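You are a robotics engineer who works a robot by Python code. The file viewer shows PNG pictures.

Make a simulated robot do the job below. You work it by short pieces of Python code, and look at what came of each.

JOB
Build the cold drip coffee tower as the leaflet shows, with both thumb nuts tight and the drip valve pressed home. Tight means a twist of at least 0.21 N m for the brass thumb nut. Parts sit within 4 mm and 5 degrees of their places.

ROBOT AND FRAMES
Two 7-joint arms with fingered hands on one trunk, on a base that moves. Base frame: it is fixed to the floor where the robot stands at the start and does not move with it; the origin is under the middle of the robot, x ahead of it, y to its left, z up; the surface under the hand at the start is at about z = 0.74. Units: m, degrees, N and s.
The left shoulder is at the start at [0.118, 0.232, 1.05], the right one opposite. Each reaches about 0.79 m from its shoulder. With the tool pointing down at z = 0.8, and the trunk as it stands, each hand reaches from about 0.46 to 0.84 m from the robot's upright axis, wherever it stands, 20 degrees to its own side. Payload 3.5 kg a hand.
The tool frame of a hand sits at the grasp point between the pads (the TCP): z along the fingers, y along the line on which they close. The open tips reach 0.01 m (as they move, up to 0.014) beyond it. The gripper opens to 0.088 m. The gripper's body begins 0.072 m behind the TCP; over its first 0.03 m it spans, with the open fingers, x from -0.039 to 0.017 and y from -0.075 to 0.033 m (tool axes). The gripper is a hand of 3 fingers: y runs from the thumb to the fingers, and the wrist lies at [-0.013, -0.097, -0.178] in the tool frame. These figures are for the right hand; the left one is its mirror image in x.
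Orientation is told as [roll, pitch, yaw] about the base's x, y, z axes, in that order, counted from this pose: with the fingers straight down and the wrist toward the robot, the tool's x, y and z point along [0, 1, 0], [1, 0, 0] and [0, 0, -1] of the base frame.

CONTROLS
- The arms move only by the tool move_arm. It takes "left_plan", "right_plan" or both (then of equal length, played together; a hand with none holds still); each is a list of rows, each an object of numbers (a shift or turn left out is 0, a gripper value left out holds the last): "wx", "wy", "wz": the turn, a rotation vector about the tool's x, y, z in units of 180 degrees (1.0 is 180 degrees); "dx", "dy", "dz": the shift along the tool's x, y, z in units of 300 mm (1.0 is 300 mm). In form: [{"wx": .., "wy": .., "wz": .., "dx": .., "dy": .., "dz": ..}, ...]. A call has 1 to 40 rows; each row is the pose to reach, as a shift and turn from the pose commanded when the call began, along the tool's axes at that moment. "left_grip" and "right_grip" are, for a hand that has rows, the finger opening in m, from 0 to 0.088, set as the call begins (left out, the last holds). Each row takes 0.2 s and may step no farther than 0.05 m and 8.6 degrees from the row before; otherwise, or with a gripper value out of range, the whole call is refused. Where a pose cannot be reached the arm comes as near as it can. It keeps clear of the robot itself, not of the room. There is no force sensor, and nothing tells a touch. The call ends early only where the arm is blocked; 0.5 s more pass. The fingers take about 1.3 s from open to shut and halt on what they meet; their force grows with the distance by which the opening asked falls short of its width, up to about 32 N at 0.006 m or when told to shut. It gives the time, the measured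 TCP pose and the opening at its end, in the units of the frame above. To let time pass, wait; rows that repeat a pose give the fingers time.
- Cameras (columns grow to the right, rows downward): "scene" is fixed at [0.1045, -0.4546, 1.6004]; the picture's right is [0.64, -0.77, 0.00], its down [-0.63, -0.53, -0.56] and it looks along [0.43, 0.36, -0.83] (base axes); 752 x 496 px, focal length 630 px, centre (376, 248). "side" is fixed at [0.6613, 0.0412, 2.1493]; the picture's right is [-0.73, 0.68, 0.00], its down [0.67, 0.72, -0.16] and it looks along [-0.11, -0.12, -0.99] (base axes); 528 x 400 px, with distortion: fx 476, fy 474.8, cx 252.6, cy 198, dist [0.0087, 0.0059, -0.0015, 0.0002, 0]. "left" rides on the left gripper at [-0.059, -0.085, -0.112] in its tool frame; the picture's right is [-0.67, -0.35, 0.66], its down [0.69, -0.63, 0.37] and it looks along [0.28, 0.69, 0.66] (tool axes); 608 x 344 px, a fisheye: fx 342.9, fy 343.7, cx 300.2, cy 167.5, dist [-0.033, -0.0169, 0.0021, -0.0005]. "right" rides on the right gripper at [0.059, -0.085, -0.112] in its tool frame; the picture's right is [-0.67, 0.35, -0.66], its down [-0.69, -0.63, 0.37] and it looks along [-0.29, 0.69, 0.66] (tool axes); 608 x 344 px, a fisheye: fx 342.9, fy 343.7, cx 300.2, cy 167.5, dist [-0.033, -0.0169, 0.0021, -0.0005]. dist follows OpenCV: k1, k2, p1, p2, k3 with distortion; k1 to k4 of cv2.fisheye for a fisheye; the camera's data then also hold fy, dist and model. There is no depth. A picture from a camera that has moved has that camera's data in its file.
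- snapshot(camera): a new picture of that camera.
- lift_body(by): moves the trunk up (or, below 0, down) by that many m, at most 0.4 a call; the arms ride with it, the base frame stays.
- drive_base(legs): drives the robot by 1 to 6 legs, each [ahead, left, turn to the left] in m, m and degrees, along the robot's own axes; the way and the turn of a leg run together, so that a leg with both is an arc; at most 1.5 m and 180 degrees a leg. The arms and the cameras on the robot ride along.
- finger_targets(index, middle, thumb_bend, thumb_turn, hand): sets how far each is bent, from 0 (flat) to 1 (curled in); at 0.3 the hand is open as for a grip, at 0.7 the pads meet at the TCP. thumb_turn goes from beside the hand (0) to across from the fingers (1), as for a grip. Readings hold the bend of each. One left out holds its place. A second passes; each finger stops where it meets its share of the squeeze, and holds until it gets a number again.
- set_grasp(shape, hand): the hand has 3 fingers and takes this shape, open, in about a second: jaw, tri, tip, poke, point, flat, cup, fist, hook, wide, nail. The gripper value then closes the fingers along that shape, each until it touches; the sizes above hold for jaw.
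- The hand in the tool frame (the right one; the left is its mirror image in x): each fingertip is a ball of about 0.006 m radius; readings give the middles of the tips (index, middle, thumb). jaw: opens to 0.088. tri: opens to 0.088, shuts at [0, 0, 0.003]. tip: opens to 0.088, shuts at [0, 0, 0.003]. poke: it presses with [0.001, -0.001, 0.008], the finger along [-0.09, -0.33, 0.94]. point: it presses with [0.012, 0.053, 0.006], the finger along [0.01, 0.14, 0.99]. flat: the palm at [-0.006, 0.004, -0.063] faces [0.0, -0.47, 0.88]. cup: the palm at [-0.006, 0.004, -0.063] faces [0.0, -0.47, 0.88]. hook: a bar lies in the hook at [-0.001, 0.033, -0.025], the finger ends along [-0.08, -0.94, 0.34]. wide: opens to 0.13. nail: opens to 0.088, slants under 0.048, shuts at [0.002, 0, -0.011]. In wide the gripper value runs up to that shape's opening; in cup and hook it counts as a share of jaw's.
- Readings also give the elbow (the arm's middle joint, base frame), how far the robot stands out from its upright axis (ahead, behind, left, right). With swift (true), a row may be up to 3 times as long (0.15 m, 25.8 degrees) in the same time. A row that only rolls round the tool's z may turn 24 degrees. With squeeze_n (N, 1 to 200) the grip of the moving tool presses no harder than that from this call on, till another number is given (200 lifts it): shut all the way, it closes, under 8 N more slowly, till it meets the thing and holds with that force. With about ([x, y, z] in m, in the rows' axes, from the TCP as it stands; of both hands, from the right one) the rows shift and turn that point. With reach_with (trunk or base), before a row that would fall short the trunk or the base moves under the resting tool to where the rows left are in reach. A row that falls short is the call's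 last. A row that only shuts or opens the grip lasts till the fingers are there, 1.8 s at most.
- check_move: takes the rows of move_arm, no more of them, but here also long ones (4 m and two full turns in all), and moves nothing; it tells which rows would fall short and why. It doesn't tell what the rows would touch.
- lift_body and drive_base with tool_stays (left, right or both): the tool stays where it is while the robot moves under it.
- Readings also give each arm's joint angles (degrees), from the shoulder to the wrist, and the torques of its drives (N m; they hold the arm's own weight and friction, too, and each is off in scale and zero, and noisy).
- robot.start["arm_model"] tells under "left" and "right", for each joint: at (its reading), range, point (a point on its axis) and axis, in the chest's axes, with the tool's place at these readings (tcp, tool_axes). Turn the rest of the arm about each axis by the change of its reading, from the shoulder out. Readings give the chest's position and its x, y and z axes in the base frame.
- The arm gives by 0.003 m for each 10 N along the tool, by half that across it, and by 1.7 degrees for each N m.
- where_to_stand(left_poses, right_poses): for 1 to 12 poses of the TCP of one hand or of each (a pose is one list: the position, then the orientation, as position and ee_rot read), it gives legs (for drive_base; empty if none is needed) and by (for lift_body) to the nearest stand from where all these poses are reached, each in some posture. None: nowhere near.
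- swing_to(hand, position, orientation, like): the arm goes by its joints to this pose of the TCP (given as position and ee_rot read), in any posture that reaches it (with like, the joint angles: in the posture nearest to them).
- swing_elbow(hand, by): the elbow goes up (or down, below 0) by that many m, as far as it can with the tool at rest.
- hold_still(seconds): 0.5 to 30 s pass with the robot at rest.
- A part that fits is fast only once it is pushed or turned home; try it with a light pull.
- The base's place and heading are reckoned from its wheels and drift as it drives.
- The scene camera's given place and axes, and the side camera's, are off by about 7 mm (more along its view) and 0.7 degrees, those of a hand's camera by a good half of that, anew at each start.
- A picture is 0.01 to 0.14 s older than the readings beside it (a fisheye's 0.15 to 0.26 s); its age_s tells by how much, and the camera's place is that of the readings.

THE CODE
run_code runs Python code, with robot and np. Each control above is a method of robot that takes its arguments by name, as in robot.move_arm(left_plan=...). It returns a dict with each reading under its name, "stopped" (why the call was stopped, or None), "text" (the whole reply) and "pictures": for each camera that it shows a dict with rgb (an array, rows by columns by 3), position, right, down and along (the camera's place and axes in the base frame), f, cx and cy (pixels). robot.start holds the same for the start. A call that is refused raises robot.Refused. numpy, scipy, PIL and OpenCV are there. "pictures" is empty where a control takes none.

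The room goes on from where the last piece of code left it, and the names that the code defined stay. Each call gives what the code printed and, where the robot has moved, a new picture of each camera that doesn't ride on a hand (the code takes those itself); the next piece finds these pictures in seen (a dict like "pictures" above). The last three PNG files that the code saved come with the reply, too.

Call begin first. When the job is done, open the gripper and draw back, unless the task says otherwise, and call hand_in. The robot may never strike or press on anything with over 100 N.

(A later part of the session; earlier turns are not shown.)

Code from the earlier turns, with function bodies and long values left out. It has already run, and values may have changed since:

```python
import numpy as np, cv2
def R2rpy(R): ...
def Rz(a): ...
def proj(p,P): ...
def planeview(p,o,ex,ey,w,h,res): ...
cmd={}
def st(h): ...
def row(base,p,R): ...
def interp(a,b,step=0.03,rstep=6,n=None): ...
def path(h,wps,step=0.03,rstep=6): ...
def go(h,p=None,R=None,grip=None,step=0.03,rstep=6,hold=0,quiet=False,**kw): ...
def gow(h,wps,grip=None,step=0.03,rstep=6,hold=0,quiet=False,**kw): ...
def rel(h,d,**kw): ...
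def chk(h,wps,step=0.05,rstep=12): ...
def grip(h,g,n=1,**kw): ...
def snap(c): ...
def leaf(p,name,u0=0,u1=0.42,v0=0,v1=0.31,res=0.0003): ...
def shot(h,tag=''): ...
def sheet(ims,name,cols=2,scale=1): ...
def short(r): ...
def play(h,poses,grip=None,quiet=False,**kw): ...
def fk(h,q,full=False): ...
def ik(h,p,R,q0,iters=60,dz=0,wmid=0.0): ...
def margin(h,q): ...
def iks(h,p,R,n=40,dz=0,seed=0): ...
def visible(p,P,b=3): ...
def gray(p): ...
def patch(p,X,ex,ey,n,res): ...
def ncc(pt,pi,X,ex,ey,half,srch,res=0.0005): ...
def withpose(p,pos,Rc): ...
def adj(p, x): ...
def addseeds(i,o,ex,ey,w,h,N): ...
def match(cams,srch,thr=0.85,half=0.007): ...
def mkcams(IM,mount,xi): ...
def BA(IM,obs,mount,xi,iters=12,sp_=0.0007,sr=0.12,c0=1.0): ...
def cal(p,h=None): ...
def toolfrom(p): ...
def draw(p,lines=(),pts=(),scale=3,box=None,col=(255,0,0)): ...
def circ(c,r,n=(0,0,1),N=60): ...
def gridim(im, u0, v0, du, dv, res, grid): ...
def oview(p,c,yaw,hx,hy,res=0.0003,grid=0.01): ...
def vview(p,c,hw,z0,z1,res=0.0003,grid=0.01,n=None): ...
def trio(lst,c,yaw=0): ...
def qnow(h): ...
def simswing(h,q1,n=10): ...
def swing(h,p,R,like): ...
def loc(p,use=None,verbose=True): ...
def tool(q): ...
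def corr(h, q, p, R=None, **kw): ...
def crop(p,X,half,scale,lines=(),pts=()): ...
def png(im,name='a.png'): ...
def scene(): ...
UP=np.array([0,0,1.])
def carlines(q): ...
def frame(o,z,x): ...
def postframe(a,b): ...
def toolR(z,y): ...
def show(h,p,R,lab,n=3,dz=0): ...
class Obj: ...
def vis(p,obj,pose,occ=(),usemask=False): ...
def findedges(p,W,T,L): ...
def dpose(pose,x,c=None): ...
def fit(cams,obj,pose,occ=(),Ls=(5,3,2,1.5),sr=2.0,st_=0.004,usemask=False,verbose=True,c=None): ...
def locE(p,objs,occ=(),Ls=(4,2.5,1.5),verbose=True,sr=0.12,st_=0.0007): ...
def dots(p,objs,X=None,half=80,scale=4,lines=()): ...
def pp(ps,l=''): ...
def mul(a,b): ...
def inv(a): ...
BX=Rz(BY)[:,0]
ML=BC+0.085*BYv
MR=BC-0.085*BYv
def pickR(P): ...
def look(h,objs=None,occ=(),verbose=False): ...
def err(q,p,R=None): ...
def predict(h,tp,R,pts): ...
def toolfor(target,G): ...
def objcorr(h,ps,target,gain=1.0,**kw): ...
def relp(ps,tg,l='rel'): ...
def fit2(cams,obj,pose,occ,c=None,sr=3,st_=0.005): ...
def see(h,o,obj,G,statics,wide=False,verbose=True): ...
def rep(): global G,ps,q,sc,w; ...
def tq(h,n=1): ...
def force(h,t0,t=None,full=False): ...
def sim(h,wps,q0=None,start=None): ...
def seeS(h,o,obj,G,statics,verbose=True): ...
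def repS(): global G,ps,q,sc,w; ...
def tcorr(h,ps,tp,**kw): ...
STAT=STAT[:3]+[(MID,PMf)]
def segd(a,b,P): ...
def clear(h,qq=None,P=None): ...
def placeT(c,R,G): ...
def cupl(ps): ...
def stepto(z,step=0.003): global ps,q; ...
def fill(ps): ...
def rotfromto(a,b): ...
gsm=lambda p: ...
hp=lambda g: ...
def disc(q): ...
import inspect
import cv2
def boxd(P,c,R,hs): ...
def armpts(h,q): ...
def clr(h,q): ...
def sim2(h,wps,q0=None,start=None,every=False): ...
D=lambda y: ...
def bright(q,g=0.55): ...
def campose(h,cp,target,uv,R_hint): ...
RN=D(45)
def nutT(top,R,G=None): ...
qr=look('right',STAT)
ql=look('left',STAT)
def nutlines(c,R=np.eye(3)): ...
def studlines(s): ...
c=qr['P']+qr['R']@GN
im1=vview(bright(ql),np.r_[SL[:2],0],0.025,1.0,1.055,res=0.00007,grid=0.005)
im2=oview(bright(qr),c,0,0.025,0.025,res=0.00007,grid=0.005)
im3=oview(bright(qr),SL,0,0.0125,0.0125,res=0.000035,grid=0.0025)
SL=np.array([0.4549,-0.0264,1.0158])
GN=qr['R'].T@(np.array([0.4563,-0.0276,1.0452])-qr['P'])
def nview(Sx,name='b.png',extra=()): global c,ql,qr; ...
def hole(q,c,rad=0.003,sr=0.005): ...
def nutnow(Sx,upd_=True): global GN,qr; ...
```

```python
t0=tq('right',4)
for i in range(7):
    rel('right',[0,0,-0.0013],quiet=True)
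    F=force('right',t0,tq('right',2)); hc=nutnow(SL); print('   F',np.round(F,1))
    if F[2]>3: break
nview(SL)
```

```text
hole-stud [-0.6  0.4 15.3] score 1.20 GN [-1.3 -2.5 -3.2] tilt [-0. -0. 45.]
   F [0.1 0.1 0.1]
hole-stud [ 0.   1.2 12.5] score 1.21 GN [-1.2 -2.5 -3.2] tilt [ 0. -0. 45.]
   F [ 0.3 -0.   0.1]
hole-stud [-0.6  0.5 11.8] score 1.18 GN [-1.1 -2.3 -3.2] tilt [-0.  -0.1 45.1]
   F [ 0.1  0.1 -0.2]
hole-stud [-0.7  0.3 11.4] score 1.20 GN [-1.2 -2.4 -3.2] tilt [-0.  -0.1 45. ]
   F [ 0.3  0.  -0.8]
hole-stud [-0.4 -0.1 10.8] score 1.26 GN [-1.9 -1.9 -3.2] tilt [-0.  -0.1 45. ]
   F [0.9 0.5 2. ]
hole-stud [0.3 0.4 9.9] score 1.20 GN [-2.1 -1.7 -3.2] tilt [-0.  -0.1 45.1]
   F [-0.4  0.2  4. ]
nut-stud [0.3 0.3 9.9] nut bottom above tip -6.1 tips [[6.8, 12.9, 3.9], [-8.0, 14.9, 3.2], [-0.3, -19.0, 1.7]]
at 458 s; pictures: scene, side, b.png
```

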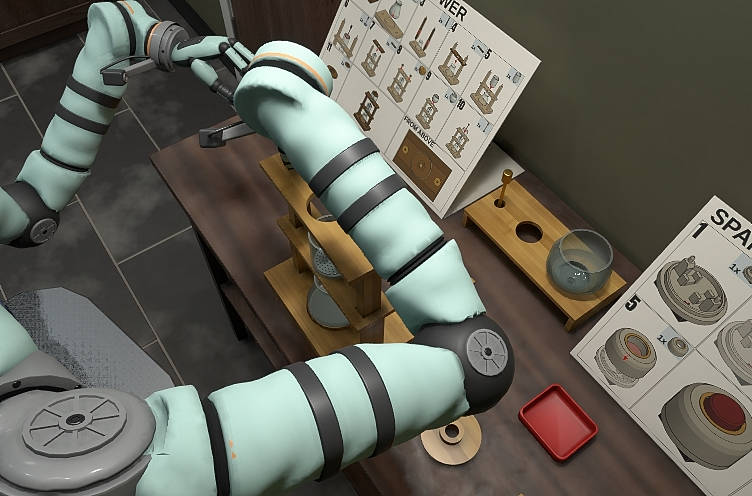

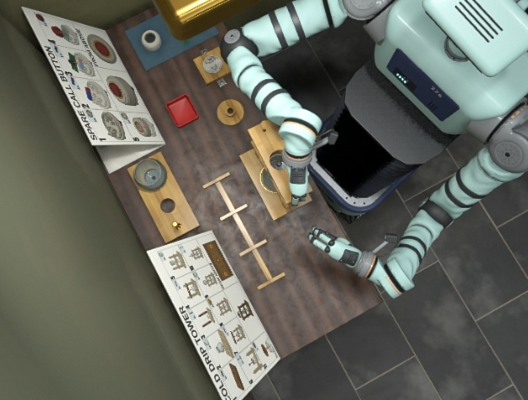

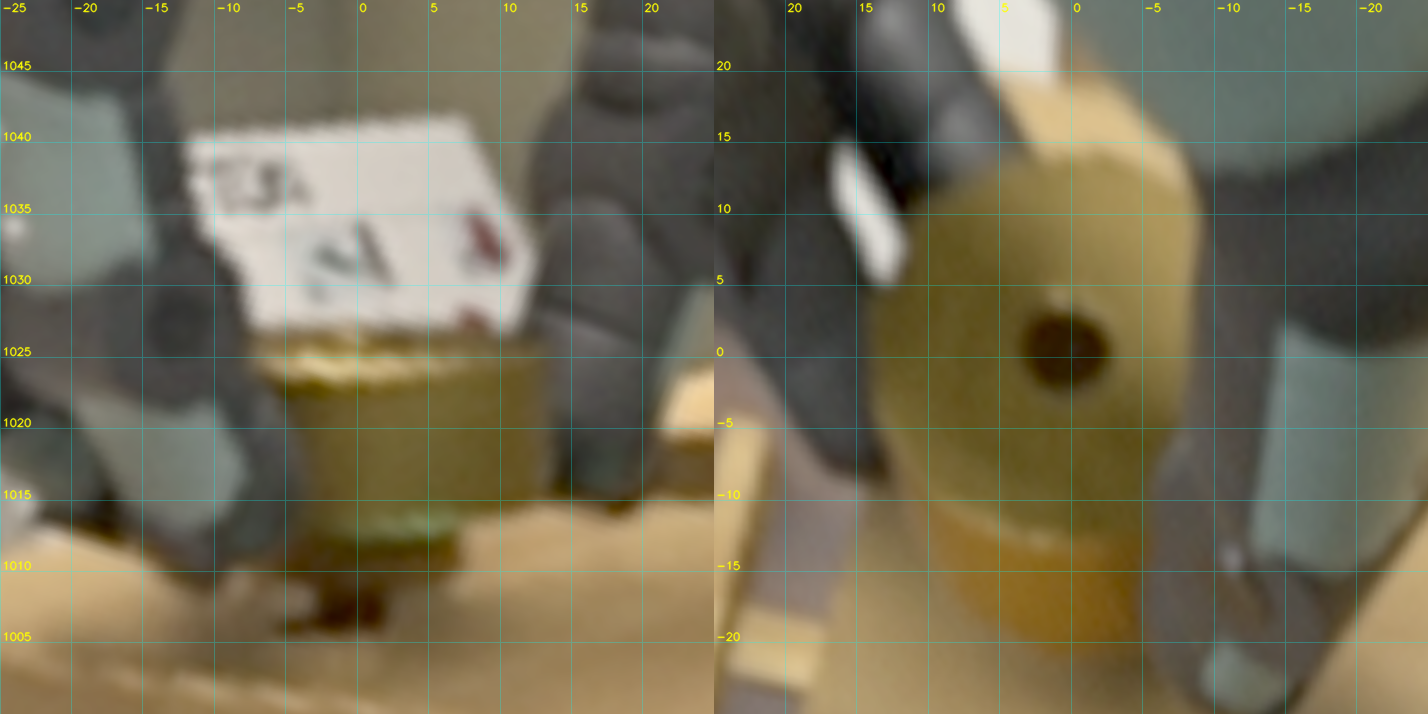

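```python
p_,R_,pts_,axs_=fk('right',qnow('right'),True)
print('j7 axis in tool',R_.T@axs_[6],'TCP dist from axis',np.linalg.norm(np.cross(axs_[6],p_-pts_[6])))
def turn(h,Sx,dy,dz=0.0,rstep=6,**kw):
    # turn about the vertical through the stud, as the true tool sees it
    q=qr; off=cmd[h][0]-q['P']; n=max(1,int(np.ceil(abs(dy)/rstep))); ps=[]
    for i in range(1,n+1):
        Rr=Rz(dy*i/n); ps.append((Sx+Rr@(q['P']-Sx)+off+UP*dz*i/n,Rr@cmd[h][1]))
    return play(h,ps,**kw)
for k in range(2):
    r=turn('right',SL,-22,quiet=True)
    t=tq('right',3); hc=nutnow(SL); print('  tq',np.round(t,2),'q',qnow('right').round(),clr('right',qnow('right')))
    if r.get('bad'): break
nview(SL)
```

```text
j7 axis in tool [0.0001 0.6018 0.7986] TCP dist from axis 0.03222095011032652
hole-stud [ 0.6 -0.   9.3] score 1.35 GN [-2.1 -1.6 -3.2] tilt [-0.3 -0.2 22.9]
  tq [11.67  2.85  4.32  1.21 -0.23 -0.16 -0.05] q [  76.   41.  -51.  120.   89. -112.   99.] {'fore': 0.084, 'hand': 0.054, 'cam': 0.107, 'up': 0.113}
hole-stud [ 1.8 -1.   9.4] score 0.72 GN [-2.3 -1.4 -3.2] tilt [-0.  -0.   0.7]
  tq [11.74  2.94  4.33  0.64 -0.1  -0.16 -0.06] q [  87.   40.  -62.  119.   97. -124.  132.] {'fore': 0.103, 'hand': 0.054, 'cam': 0.105, 'up': 0.124}
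nut-stud [ 1.8 -1.   9.5] nut bottom above tip -6.5 tips [[6.8, 12.9, 3.9], [-8.0, 14.9, 3.2], [-0.3, -19.0, 1.7]]
at 465 s; pictures: scene, side, b.png
```

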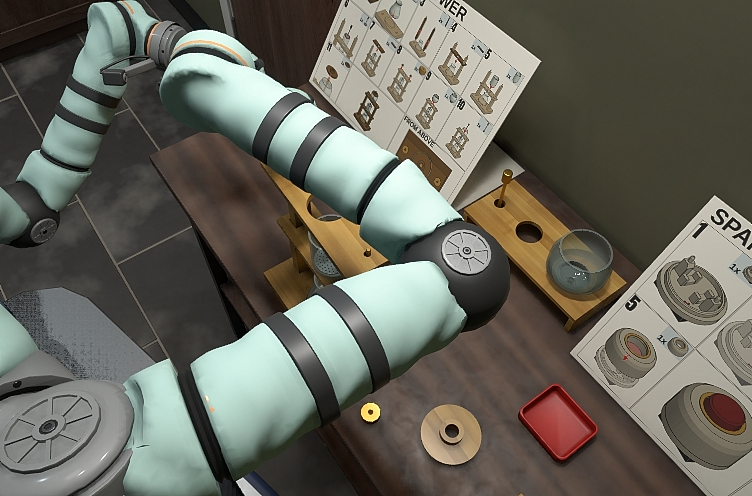

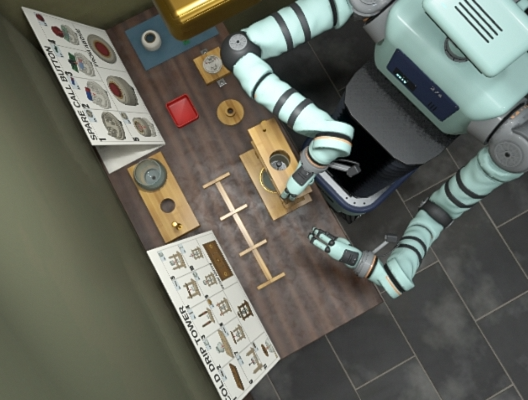

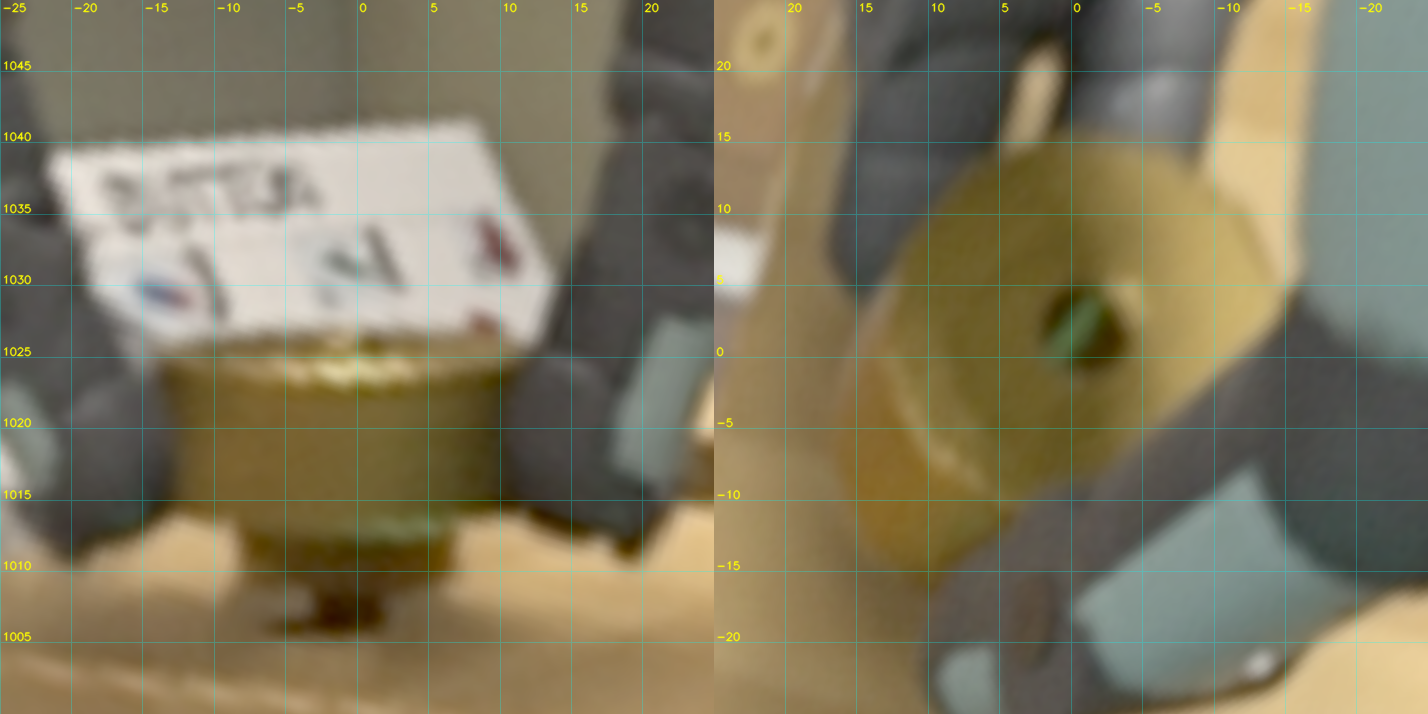

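```python
sim2('right',[(np.r_[SL[:2],1.021],D(y)) for y in (0,45,90)])
def side(Sx,z0=1.002,z1=1.030,hw=0.02):
    global ql
    ql=look('left',STAT); return vview(bright(ql),np.r_[Sx[:2],0],hw,z0,z1,res=0.00006,grid=0.005)
def regrip(Sx,ztop,yaw,sq=10,G0=np.array([0,-0.0012,-0.0035]),close=True):
    global qr,tfree
    h='right'
    grip(h,0.044,quiet=True)
    qr=look(h,STAT); off=cmd[h][0]-qr['P']
    R=D(yaw); tp=np.r_[Sx[:2],ztop]-R@G0
    r=go(h,tp+off,R,rstep=8,quiet=True)
    if r.get('bad'): return r
    for i in range(2):
        qr=look(h,STAT); e=tp-qr['P']
        if np.linalg.norm(e)<0.0009: break
        rel(h,e*0.75,quiet=True)
    else: qr=look(h,STAT)
    print('regrip err',((qr['P']-tp)*1000).round(1))
    if close:
        r=grip(h,0.0,squeeze_n=sq,quiet=True); qr=look(h,STAT); print('  gap',r['right_finger_gap'],'tips',(qr['tips']*1000).round(1).tolist())
    return r
def stroke(Sx,dy,n,pitch=0.002):
    global qr
    for k in range(n):
        r=turn('right',Sx,dy/n,dz=pitch*dy/n/360,quiet=True)
        t=tq('right',2); qr=look('right',STAT)
        print('  yaw %.1f'%R2rpy(qr['R'])[2],'lag %.2f'%(R2rpy(qr['R'])[2]-R2rpy(cmd['right'][1])[2]),'P-S',((qr['P']-Sx)*1000).round(1),'tq',np.round(t,2))
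        if r.get('bad'): return r
    return r
ims=[]
grip('right',0.044,quiet=True); ims.append(side(SL))
r=regrip(SL,1.0250,90)
print(clr('right',qnow('right')))
if not r.get('bad'):
    r=stroke(SL,-90,3); ims.append(side(SL))
sheet(ims,'b.png',cols=2)
```

```text
[ 0.455 -0.026  1.021] [0. 0. 0.] q [  86.   40.  -63.  119.   97. -124.  133.] marg 25 e 0.0000 {'fore': 0.101, 'hand': 0.05, 'cam': 0.101, 'up': 0.123}
[ 0.455 -0.026  1.021] [ 0.  0. 45.] q [  69.   42.  -44.  117.   92. -100.   65.] marg 27 e 0.0000 {'fore': 0.073, 'hand': 0.05, 'cam': 0.099, 'up': 0.116}
[ 0.455 -0.026  1.021] [ 0.  0. 90.] q [  68.   37.  -37.  101.  119. -101.    9.] marg 43 e 0.0000 {'fore': 0.062, 'hand': 0.05, 'cam': 0.087, 'up': 0.095}
regrip err [-0.3  0.1  0.4]
  gap 0.0198 tips [[7.7, 12.2, 3.8], [-7.4, 14.4, 3.6], [0.0, -20.1, 1.7]]
{'fore': 0.061, 'hand': 0.053, 'cam': 0.09, 'up': 0.093}
  yaw 60.2 lag 0.17 P-S [1.7 2.1 4.8] tq [13.7   3.2   5.48  1.96 -0.16  0.22 -0.  ]
  yaw 29.9 lag -0.08 P-S [ 3.6 -1.3  5.4] tq [12.84  3.4   5.18  1.29 -0.51 -0.1  -0.05]
  yaw 0.0 lag 0.01 P-S [ 1.5 -2.8  5.3] tq [13.17  3.03  5.53  1.16 -0.5  -0.29  0.01]
at 485 s; pictures: scene, side, b.png
```

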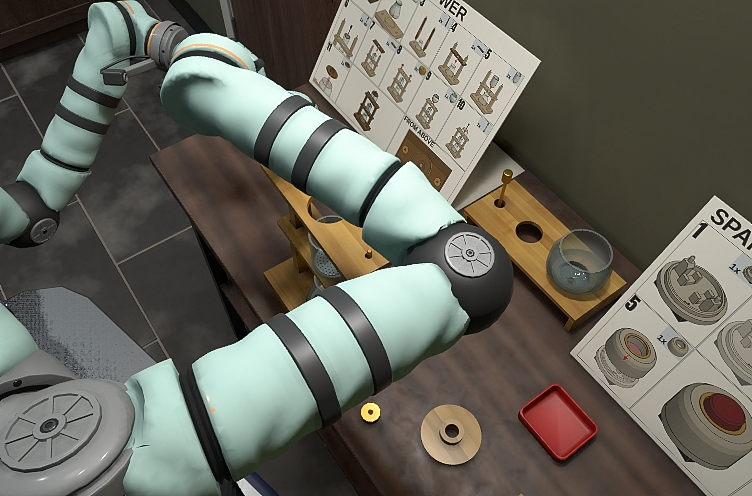

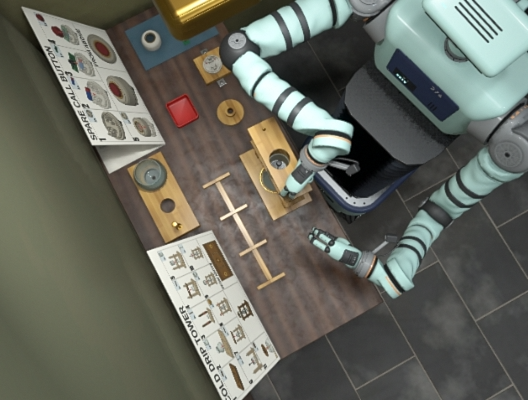

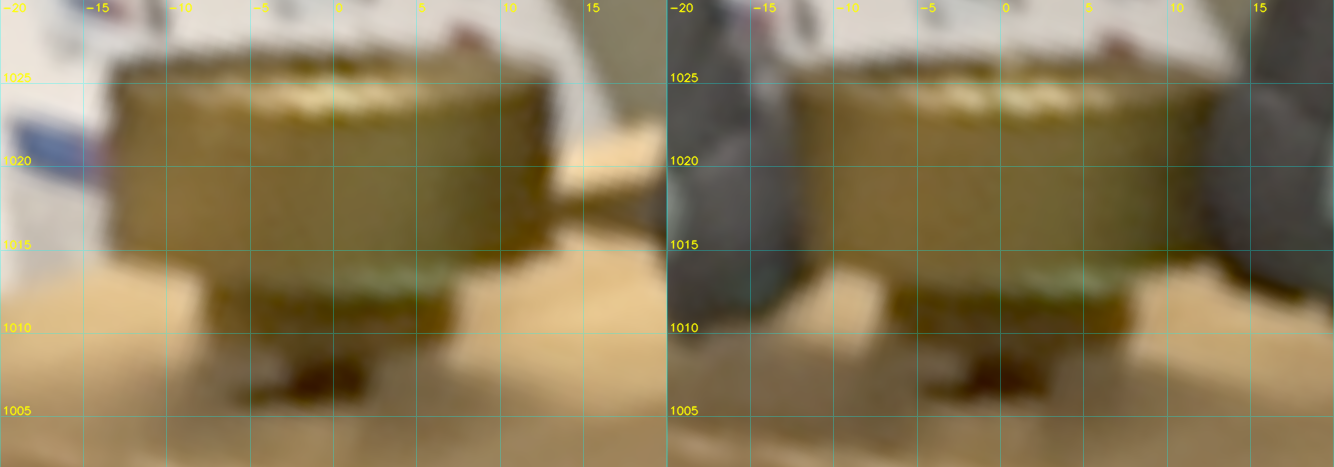

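```python
G0=np.array([0,-0.0018,-0.0035]); YS=[90,67.5,45,22.5,0]
def want(Sx,ztop,y): return np.r_[Sx[:2],ztop]-D(y)@G0
def arcto(Sx,ztop,y0,y1,OFF,rstep=7.5,**kw):
    n=max(1,int(np.ceil(abs(y1-y0)/rstep))); ys=sorted(OFF); ps=[]
    for i in range(1,n+1):
        y=y0+(y1-y0)*i/n; o=np.array([np.interp(y,ys,[OFF[k][j] for k in ys]) for j in range(3)])
        ps.append((want(Sx,ztop,y)+o,D(y)))
    return play('right',ps,quiet=True,**kw)
def cyc(Sx,ztop,OFF,sq=10,close=True,pitch=0.0013,gain=0.6):
    global qr
    grip('right',0.044,quiet=True)
    y=R2rpy(cmd['right'][1])[2]
    r=arcto(Sx,ztop,y,YS[0]+4,OFF,rstep=8.4); r=arcto(Sx,ztop,YS[0]+4,YS[0],OFF)
    if r.get('bad'): return None
    out=[]
    for i,y in enumerate(YS):
        z=ztop-pitch*(YS[0]-y)/360*close
        if i: r=arcto(Sx,z,YS[i-1],y,OFF)
        if r.get('bad'): return None
        qr=look('right',STAT); e=want(Sx,z,y)-qr['P']; OFF[y]=OFF[y]+gain*e
        t=tq('right',2) if close and i else np.zeros(7)
        out.append((y,(e*-1000).round(1).tolist(),round(R2rpy(qr['R'])[2]-y,2),round(t[6],2)))
        if i==0 and close: grip('right',0.0,squeeze_n=sq,quiet=True)
    print(out); return out
o=cmd['right'][0]-qr['P']; print(o)
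OFL={y:o.copy() for y in YS}
cyc(SL,1.0247,OFL,close=False,gain=0.9)
cyc(SL,1.0247,OFL)
ims=[side(SL)]
cyc(SL,1.0244,OFL); ims.append(side(SL))
cyc(SL,1.0241,OFL); ims.append(side(SL))
sheet(ims,'b.png',cols=2)
```

```text
[-0.0014 -0.0027  0.0006]
[(90, [-1.6, 0.3, -0.3], np.float64(0.07), np.float64(0.0)), (67.5, [-1.8, -0.2, 0.6], np.float64(-0.05), np.float64(0.0)), (45, [-0.4, 1.3, -0.9], np.float64(-0.06), np.float64(0.0)), (22.5, [-0.4, 0.5, -0.1], np.float64(0.06), np.float64(0.0)), (0, [0.8, -0.7, -0.1], np.float64(0.15), np.float64(0.0))]
[(90, [-0.1, 0.2, 0.7], np.float64(0.13), np.float64(0.0)), (67.5, [0.4, 1.0, -1.2], np.float64(0.27), np.float64(-0.02)), (45, [0.6, -1.3, 1.0], np.float64(0.13), np.float64(0.02)), (22.5, [-0.1, -0.4, 0.3], np.float64(-0.02), np.float64(0.0)), (0, [-0.3, 0.3, 0.1], np.float64(0.3), np.float64(0.02))]
[(90, [0.3, -0.6, 0.1], np.float64(0.1), np.float64(0.0)), (67.5, [-0.3, -0.3, 0.7], np.float64(0.26), np.float64(0.0)), (45, [-1.0, -0.9, 1.0], np.float64(-0.1), np.float64(-0.01)), (22.5, [-0.2, -1.2, 0.6], np.float64(0.05), np.float64(0.01)), (0, [-0.5, -0.4, 0.3], np.float64(0.25), np.float64(-0.04))]
[(90, [0.7, 0.4, 1.7], np.float64(0.04), np.float64(0.0)), (67.5, [0.5, -0.1, 0.7], np.float64(0.09), np.float64(0.02)), (45, [0.6, -0.4, 0.6], np.float64(0.1), np.float64(-0.03)), (22.5, [-0.2, 0.2, 1.3], np.float64(0.16), np.float64(0.04)), (0, [-0.6, 0.1, 1.0], np.float64(0.22), np.float64(-0.02))]
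at 547 s; pictures: scene, side, b.png
```

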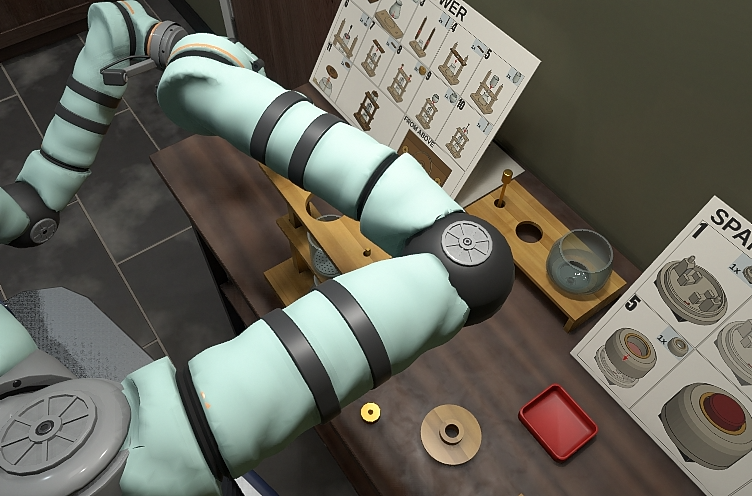

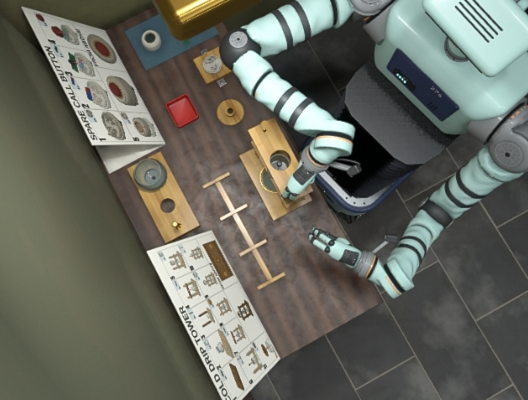

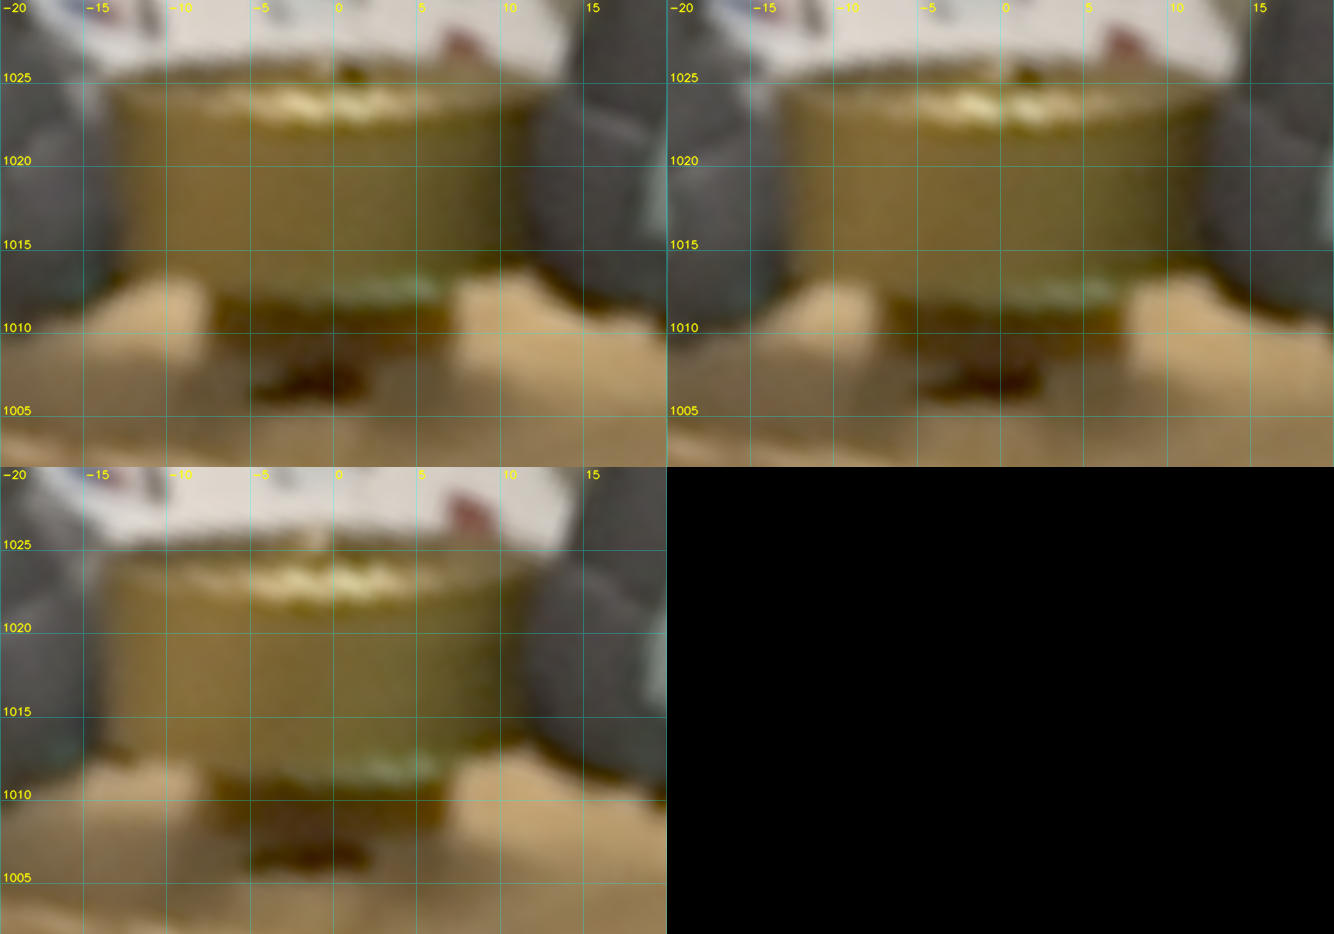

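```python
def shift(a,b,X,half=14):
    u=np.round(proj(a,X)).astype(int); g=lambda p:cv2.cvtColor(p['rgb'],cv2.COLOR_RGB2GRAY).astype(np.float32)
    A=g(a)[u[1]-half:u[1]+half,u[0]-half:u[0]+half]; B=g(b)[max(0,u[1]-half-8):u[1]+half+8,u[0]-half-8:u[0]+half+8]
    A=cv2.resize(A,None,fx=5,fy=5,interpolation=cv2.INTER_CUBIC); B=cv2.resize(B,None,fx=5,fy=5,interpolation=cv2.INTER_CUBIC)
    m=cv2.matchTemplate(B,A,cv2.TM_CCOEFF_NORMED); i=np.unravel_index(m.argmax(),m.shape)
    return (round(i[1]/5-8,1),round(i[0]/5-8,1),round(float(m.max()),2))
REF=ql; WP=[np.r_[MR[:2],0.93]-BX*0.02, np.r_[ML[:2],0.95]+BX*0.02, np.r_[ML[:2],0.885]-BX*0.03]
def watch():
    s=snap('left'); return [shift(REF,s,X) for X in WP]
def cyc(Sx,ztop,OFF,sq=10,close=True,pitch=0.001,gain=0.5,lim=0.09):
    global qr
    grip('right',0.044,quiet=True)
    y=R2rpy(cmd['right'][1])[2]
    r=arcto(Sx,ztop,y,YS[0]+4,OFF,rstep=8.4); r=arcto(Sx,ztop,YS[0]+4,YS[0],OFF)
    if r.get('bad'): return 'bad'
    out=[]; res=None
    for i,y in enumerate(YS):
        z=ztop-pitch*(YS[0]-y)/360*close
        if i: r=arcto(Sx,z,YS[i-1],y,OFF)
        if r.get('bad'): return 'bad'
        qr=look('right',STAT); e=want(Sx,z,y)-qr['P']; OFF[y]=OFF[y]+gain*e
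        t=tq('right',2) if close and i else np.zeros(7); lag=R2rpy(qr['R'])[2]-y
        out.append('%g %s lag %.2f t7 %.2f'%(y,(e*-1000).round(1).tolist(),lag,t[6]))
        if i==0 and close: grip('right',0.0,squeeze_n=sq,quiet=True)
        if abs(t[6])>lim or abs(lag)>0.6: res='tight'; break
    print(' | '.join(out)); return res
zt=1.0240; ims=[]
for k in range(4):
    res=cyc(SL,zt,OFL); zt-=0.00025; ims.append(side(SL)); print(watch())
    if res: break
print(res); sheet(ims,'b.png',cols=2)
```

```text
90 [-0.1, 0.3, -1.4] lag 0.21 t7 0.00 | 67.5 [-0.4, 0.2, -0.7] lag 0.35 t7 -0.01 | 45 [-0.3, 0.6, -1.1] lag 0.26 t7 0.01 | 22.5 [0.1, 1.5, -1.5] lag -0.02 t7 -0.00 | 0 [-0.0, 0.7, -1.3] lag 0.27 t7 -0.06
[(np.float64(0.0), np.float64(0.0), 0.99), (np.float64(0.4), np.float64(0.2), 0.99), (np.float64(-0.4), np.float64(0.0), 0.99)]
90 [0.5, -0.9, -0.5] lag 0.15 t7 0.00 | 67.5 [0.3, -0.2, -1.1] lag 0.21 t7 0.01 | 45 [0.3, -0.4, -1.3] lag 0.11 t7 0.03 | 22.5 [1.2, -0.4, -1.5] lag 0.06 t7 0.07 | 0 [0.3, -0.0, -0.7] lag 0.07 t7 0.06
[(np.float64(-0.2), np.float64(0.0), 0.97), (np.float64(-1.0), np.float64(-0.6), 0.96), (np.float64(-1.2), np.float64(0.0), 0.99)]
90 [-0.6, 0.2, 0.5] lag -0.16 t7 0.00 | 67.5 [0.9, -0.9, 1.0] lag 0.34 t7 0.03 | 45 [-0.1, -0.3, 0.8] lag 0.31 t7 0.01 | 22.5 [-1.3, -0.8, 0.0] lag -0.01 t7 0.00 | 0 [-1.0, -0.3, -0.5] lag 0.20 t7 0.02
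[(np.float64(0.0), np.float64(-0.2), 0.98), (np.float64(0.6), np.float64(0.2), 0.99), (np.float64(-0.6), np.float64(-0.2), 0.99)]
90 [-1.4, 0.2, -0.1] lag 0.33 t7 0.00 | 67.5 [-1.2, 0.5, -1.6] lag 0.15 t7 -0.01 | 45 [-0.1, 0.5, -1.0] lag 0.17 t7 0.01 | 22.5 [0.6, 0.4, -1.1] lag 0.10 t7 -0.01 | 0 [0.4, -0.7, -0.2] lag 0.09 t7 0.03
[(np.float64(0.0), np.float64(-0.2), 0.96), (np.float64(-0.8), np.float64(-0.4), 0.97), (np.float64(-2.0), np.float64(0.2), 0.99)]
None
at 616 s; pictures: scene, side, b.png
```

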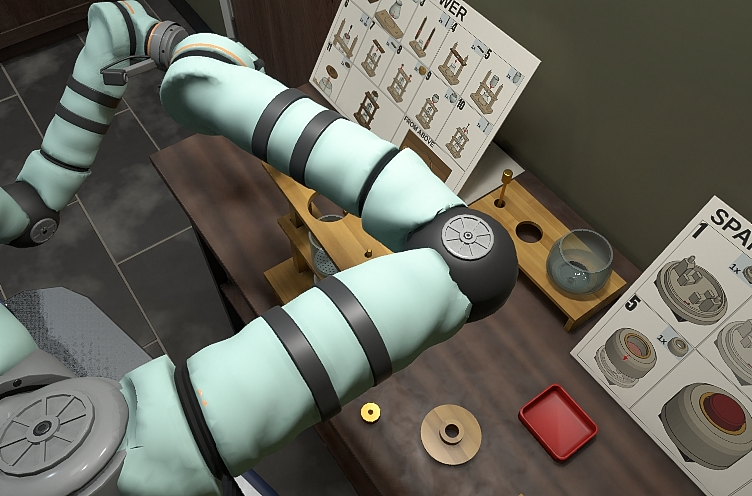

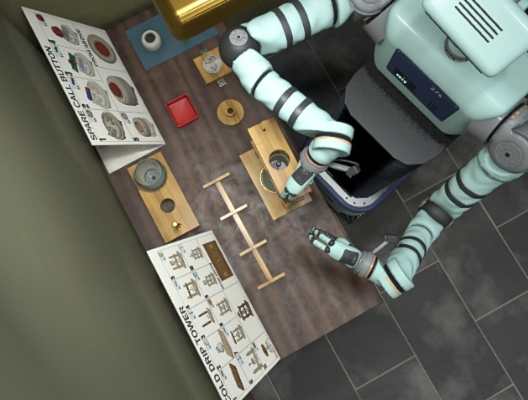

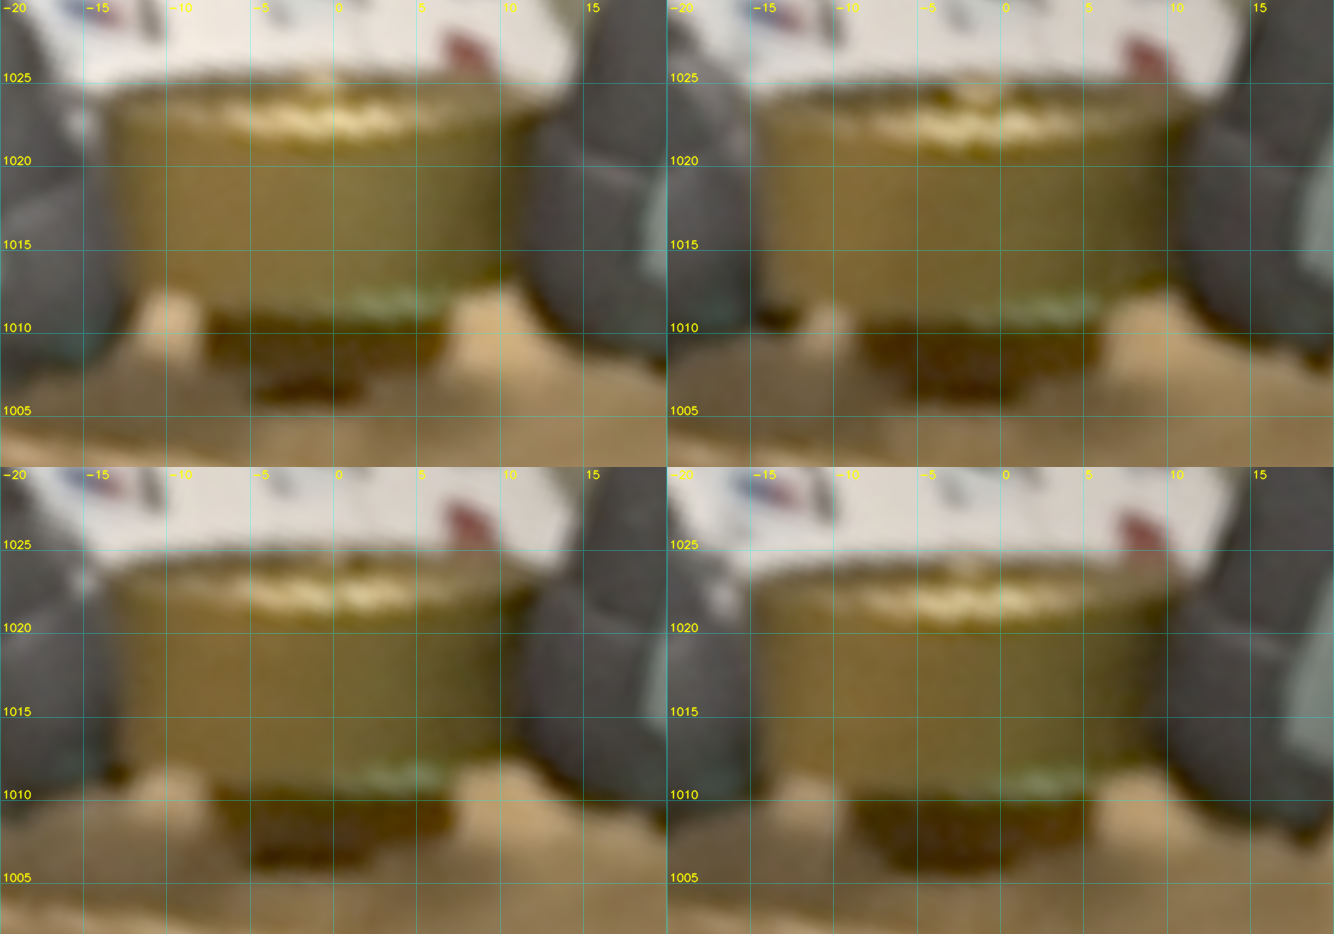

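```python
zt=1.0238; ims=[]
for k in range(4):
    res=cyc(SL,zt,OFL,gain=0.3); ims.append(side(SL)); print(np.array(watch()).tolist())
    if res: break
print(res); sheet(ims,'b.png',cols=2); st('right')
```

```text
90 [-0.7, -0.1, 1.0] lag 0.07 t7 0.00 | 67.5 [-0.8, 0.2, -0.2] lag 0.17 t7 0.04 | 45 [-1.0, 0.0, 0.2] lag -0.07 t7 0.01 | 22.5 [-1.2, -0.7, -0.4] lag 0.14 t7 -0.01 | 0 [-0.2, -0.2, 0.1] lag 0.01 t7 -0.00
[[-0.2, 0.0, 0.97], [-0.6, -0.2, 0.98], [-1.4, 0.2, 0.99]]
90 [-0.1, -0.2, 0.1] lag 0.29 t7 0.00 | 67.5 [0.0, 0.3, -0.7] lag 0.23 t7 0.00 | 45 [-0.4, 0.3, -0.4] lag 0.17 t7 0.04 | 22.5 [-0.1, 0.4, -0.2] lag 0.06 t7 0.01 | 0 [-0.2, -0.2, -0.1] lag 0.15 t7 -0.01
[[0.0, 0.0, 0.98], [0.0, 0.0, 1.0], [-1.0, 0.2, 1.0]]
90 [-0.0, -0.1, -0.5] lag 0.15 t7 0.00 | 67.5 [-0.2, -0.4, 0.3] lag 0.08 t7 -0.01 | 45 [-0.0, -0.2, -0.4] lag 0.11 t7 -0.02 | 22.5 [-0.1, -0.8, -0.5] lag 0.11 t7 0.00 | 0 [0.1, -0.1, -0.5] lag 0.24 t7 0.04
[[0.0, 0.0, 0.99], [0.6, 0.2, 0.99], [0.0, -0.2, 1.0]]
90 [0.2, -1.5, -1.2] lag 0.35 t7 0.00 | 67.5 [0.3, -0.9, -0.5] lag 0.21 t7 0.06 | 45 [0.6, -0.4, -1.1] lag 0.11 t7 0.07 | 22.5 [0.6, 0.1, -1.6] lag 0.23 t7 0.03 | 0 [-0.1, 0.3, -0.6] lag 0.23 t7 -0.00
[[-0.2, 0.0, 0.97], [-0.6, -0.2, 0.98], [-1.0, 0.0, 1.0]]
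None
right t 686.5 pos [ 0.4577 -0.0254  1.0185] rpy [-0.1, 0.0, 0.3] gap 0.0194 err mm [ 2.1  2.8 -2.9] deg [-0.1 -0.   0.3]
   q [92.3, 42.3, -69.0, 119.1, 95.8, -116.7, 132.6] tq [14.19, 3.67, 6.6, 0.53, -0.98, -0.34, -0.02] bend [0.61, 0.62, 0.6, 1.0] elbow [0.3548, -0.3259, 1.1872]
at 686 s; pictures: scene, side, b.png
```

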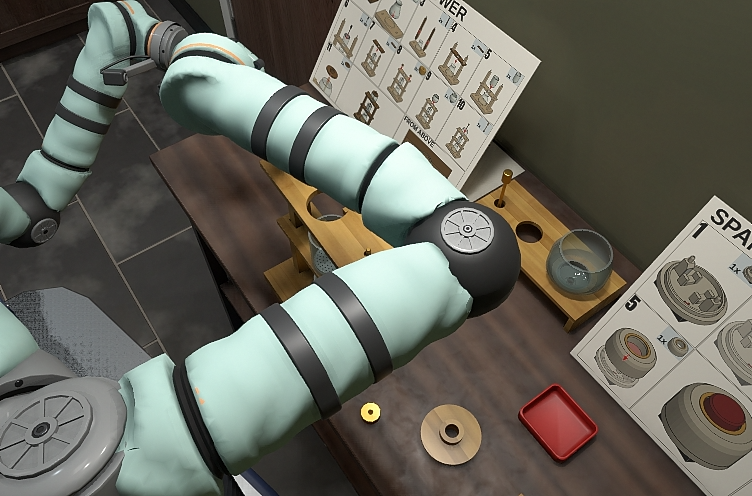

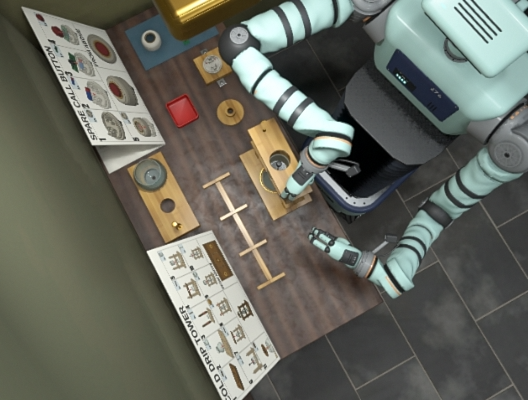

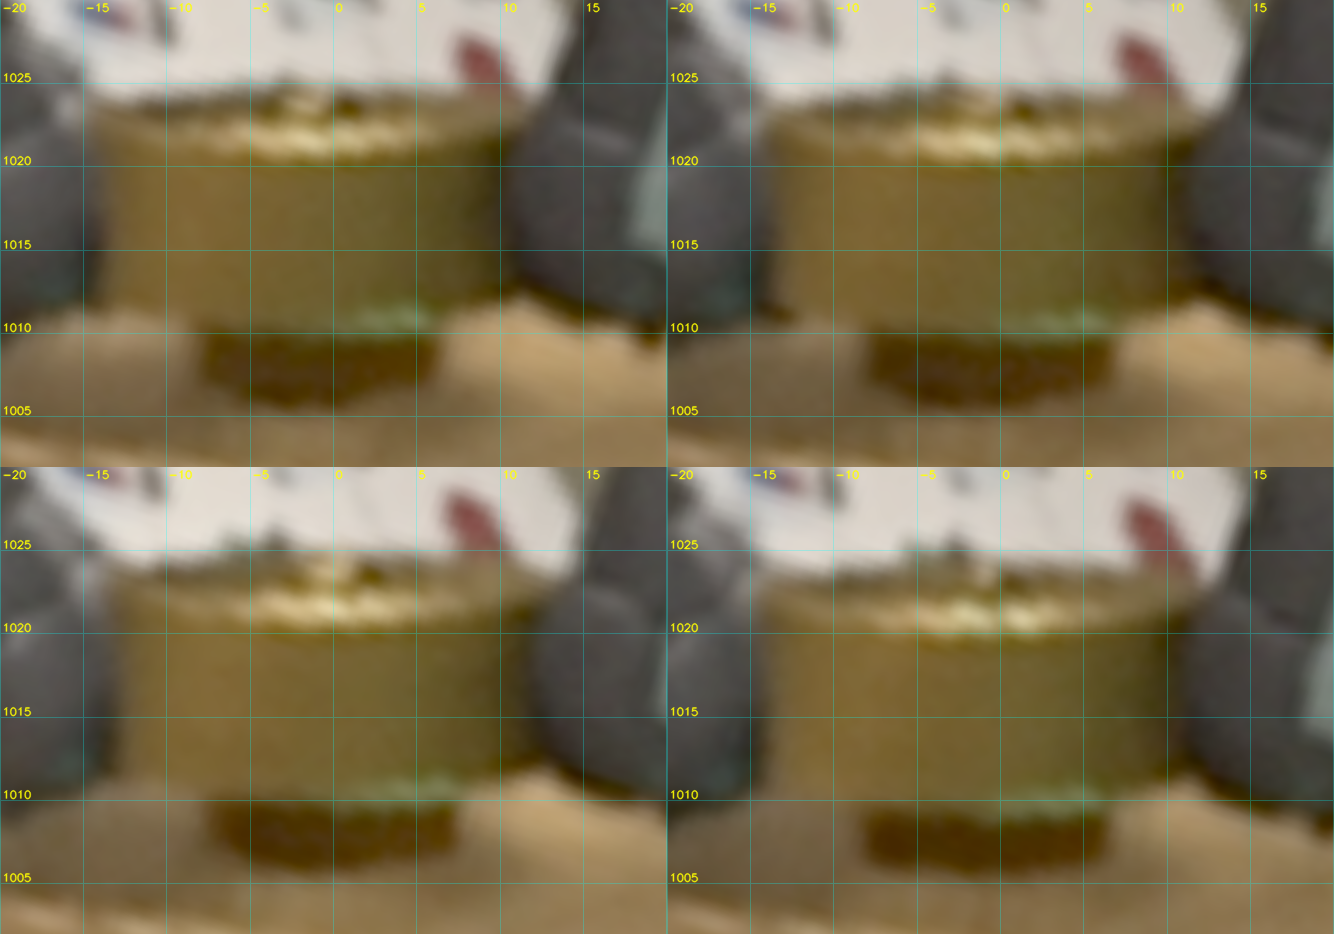

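```python
zt=1.0236; ims=[]
for k in range(2):
    res=cyc(SL,zt,OFL,gain=0.3,lim=0.085); ims.append(side(SL)); print(np.array(watch()).tolist())
    if res: break
print(res); sheet(ims,'b.png',cols=2); st('right')
```

```text
90 [0.5, 0.5, -0.7] lag 0.05 t7 0.00 | 67.5 [2.1, 0.5, -0.2] lag 0.12 t7 0.04 | 45 [1.0, 0.4, -1.6] lag 0.07 t7 0.00 | 22.5 [-0.3, -0.0, 1.0] lag 0.12 t7 0.02 | 0 [-0.1, 0.7, 0.2] lag 0.19 t7 0.04
[[0.0, -0.4, 0.99], [0.2, 0.0, 1.0], [-0.8, 0.0, 0.99]]
90 [1.0, 0.2, -0.2] lag 0.14 t7 0.00 | 67.5 [0.1, -0.8, -0.2] lag 0.05 t7 0.02 | 45 [0.2, -1.1, 0.4] lag 0.14 t7 0.04 | 22.5 [-0.9, 0.5, 0.1] lag 0.17 t7 0.07 | 0 [-0.1, 0.2, 1.2] lag 0.19 t7 0.04
[[-0.2, -0.2, 0.96], [-0.8, -0.4, 0.97], [-1.6, 0.2, 0.99]]
None
right t 721.9 pos [ 0.4571 -0.0266  1.0221] rpy [0.0, 0.0, 0.2] gap 0.0198 err mm [1.4 1.9 0.8] deg [0.  0.  0.2]
   q [93.8, 42.8, -70.4, 119.2, 95.8, -115.0, 132.6] tq [14.54, 3.65, 6.65, 0.36, -1.1, -0.42, 0.05] bend [0.61, 0.62, 0.61, 1.0] elbow [0.3594, -0.3277, 1.1977]
at 722 s; pictures: scene, side, b.png
```

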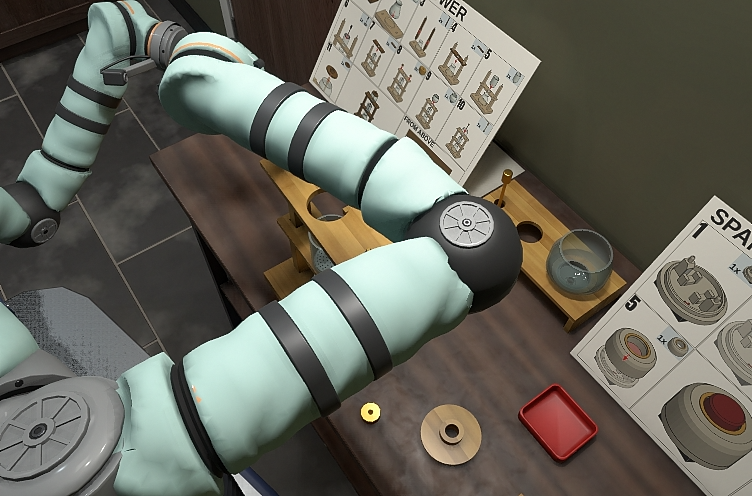

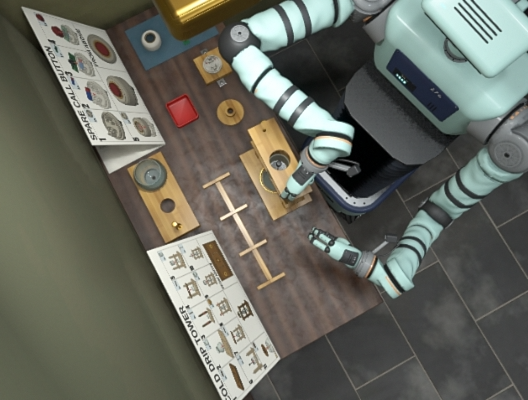

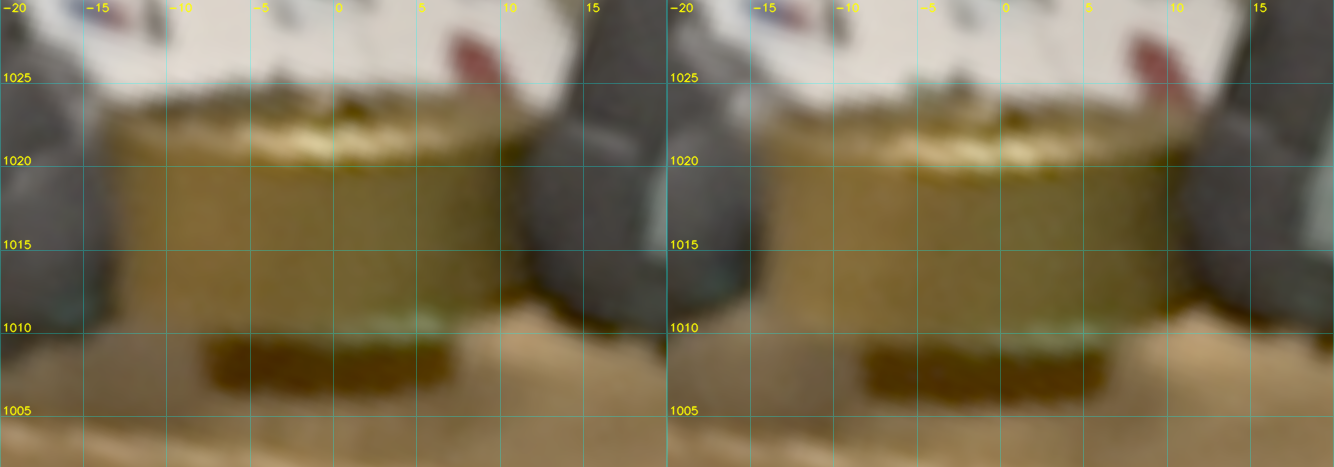

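```python
import time
tA=tq('right',10); grip('right',0.044,quiet=True); tB=tq('right',10)
print('held-open',np.round(tA-tB,3),'wrench',force('right',tB,tA,full=True))
def cyc2(Sx,ztop,OFF,sq=10,lim=0.12,n=6,ys=(90,75,60,45,30,15,0)):
    global qr,tb
    grip('right',0.044,quiet=True)
    y=R2rpy(cmd['right'][1])[2]
    r=arcto(Sx,ztop,y,ys[0]+4,OFF,rstep=8.4); r=arcto(Sx,ztop,ys[0]+4,ys[0],OFF)
    tb=tq('right',n); print('open t7 %.3f'%tb[6])
    grip('right',0.0,squeeze_n=sq,quiet=True)
    for i,y in enumerate(ys):
        if i: r=arcto(Sx,ztop,ys[i-1],y,OFF,rstep=4)
        if r.get('bad'): return 'bad'
        qr=look('right',STAT); e=want(Sx,ztop,y)-qr['P']
        t=tq('right',n); lag=R2rpy(qr['R'])[2]-y
        print('%g %s lag %.2f t7 %.3f'%(y,(e*-1000).round(1).tolist(),lag,t[6]),(qr['tips']*1000).round(1).tolist(),np.array(watch())[:,:2].tolist())
        if abs(t[6])>lim: return 'tight'
print(cyc2(SL,1.0236,OFL))
```

```text
held-open [ 1.337  0.28   0.96  -0.207 -0.497 -0.148  0.03 ] wrench [-0.8  -0.47 -2.39 -0.05  0.11 -0.05]
open t7 -0.015
90 [0.2, 0.7, 0.1] lag 0.25 t7 -0.027 [[7.7, 13.5, 3.0], [-6.6, 15.3, 3.1], [0.4, -18.9, 3.1]] [[-0.2, -0.2], [-0.2, -0.2], [-0.6, 0.0]]
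75 [0.1, 0.2, -0.3] lag 0.34 t7 0.017 [[7.5, 15.0, 3.9], [-8.3, 15.2, 3.0], [1.1, -20.0, 2.5]] [[0.0, -0.2], [0.0, 0.0], [-0.6, 0.0]]
60 [-0.3, -0.1, -0.6] lag 0.04 t7 0.035 [[6.1, 15.0, 3.7], [-7.8, 15.1, 3.6], [-0.3, -19.0, 3.3]] [[0.0, -0.2], [0.0, 0.0], [-0.6, 0.0]]
45 [0.2, 0.7, -0.1] lag -0.09 t7 0.050 [[6.1, 15.0, 3.7], [-7.7, 14.7, 2.8], [-0.3, -19.0, 3.3]] [[0.0, -0.2], [0.2, 0.0], [-0.6, 0.0]]
30 [-0.4, -1.0, 0.4] lag 0.26 t7 0.035 [[6.1, 15.0, 3.7], [-7.7, 14.7, 2.8], [-0.3, -19.0, 3.3]] [[0.0, -0.2], [0.6, 0.2], [-1.0, 0.2]]
15 [0.1, -1.5, -0.7] lag 0.04 t7 0.007 [[7.3, 14.3, 4.0], [-8.1, 16.1, 2.7], [0.0, -18.9, 2.2]] [[0.0, -0.2], [0.2, 0.0], [-1.4, 0.2]]
0 [0.0, -0.2, -0.0] lag 0.28 t7 0.003 [[6.5, 13.7, 3.5], [-7.8, 14.2, 2.9], [-0.8, -19.1, 2.2]] [[0.0, -0.2], [0.4, 0.0], [-0.8, 0.0]]
None
at 775 s; pictures: scene, side
```

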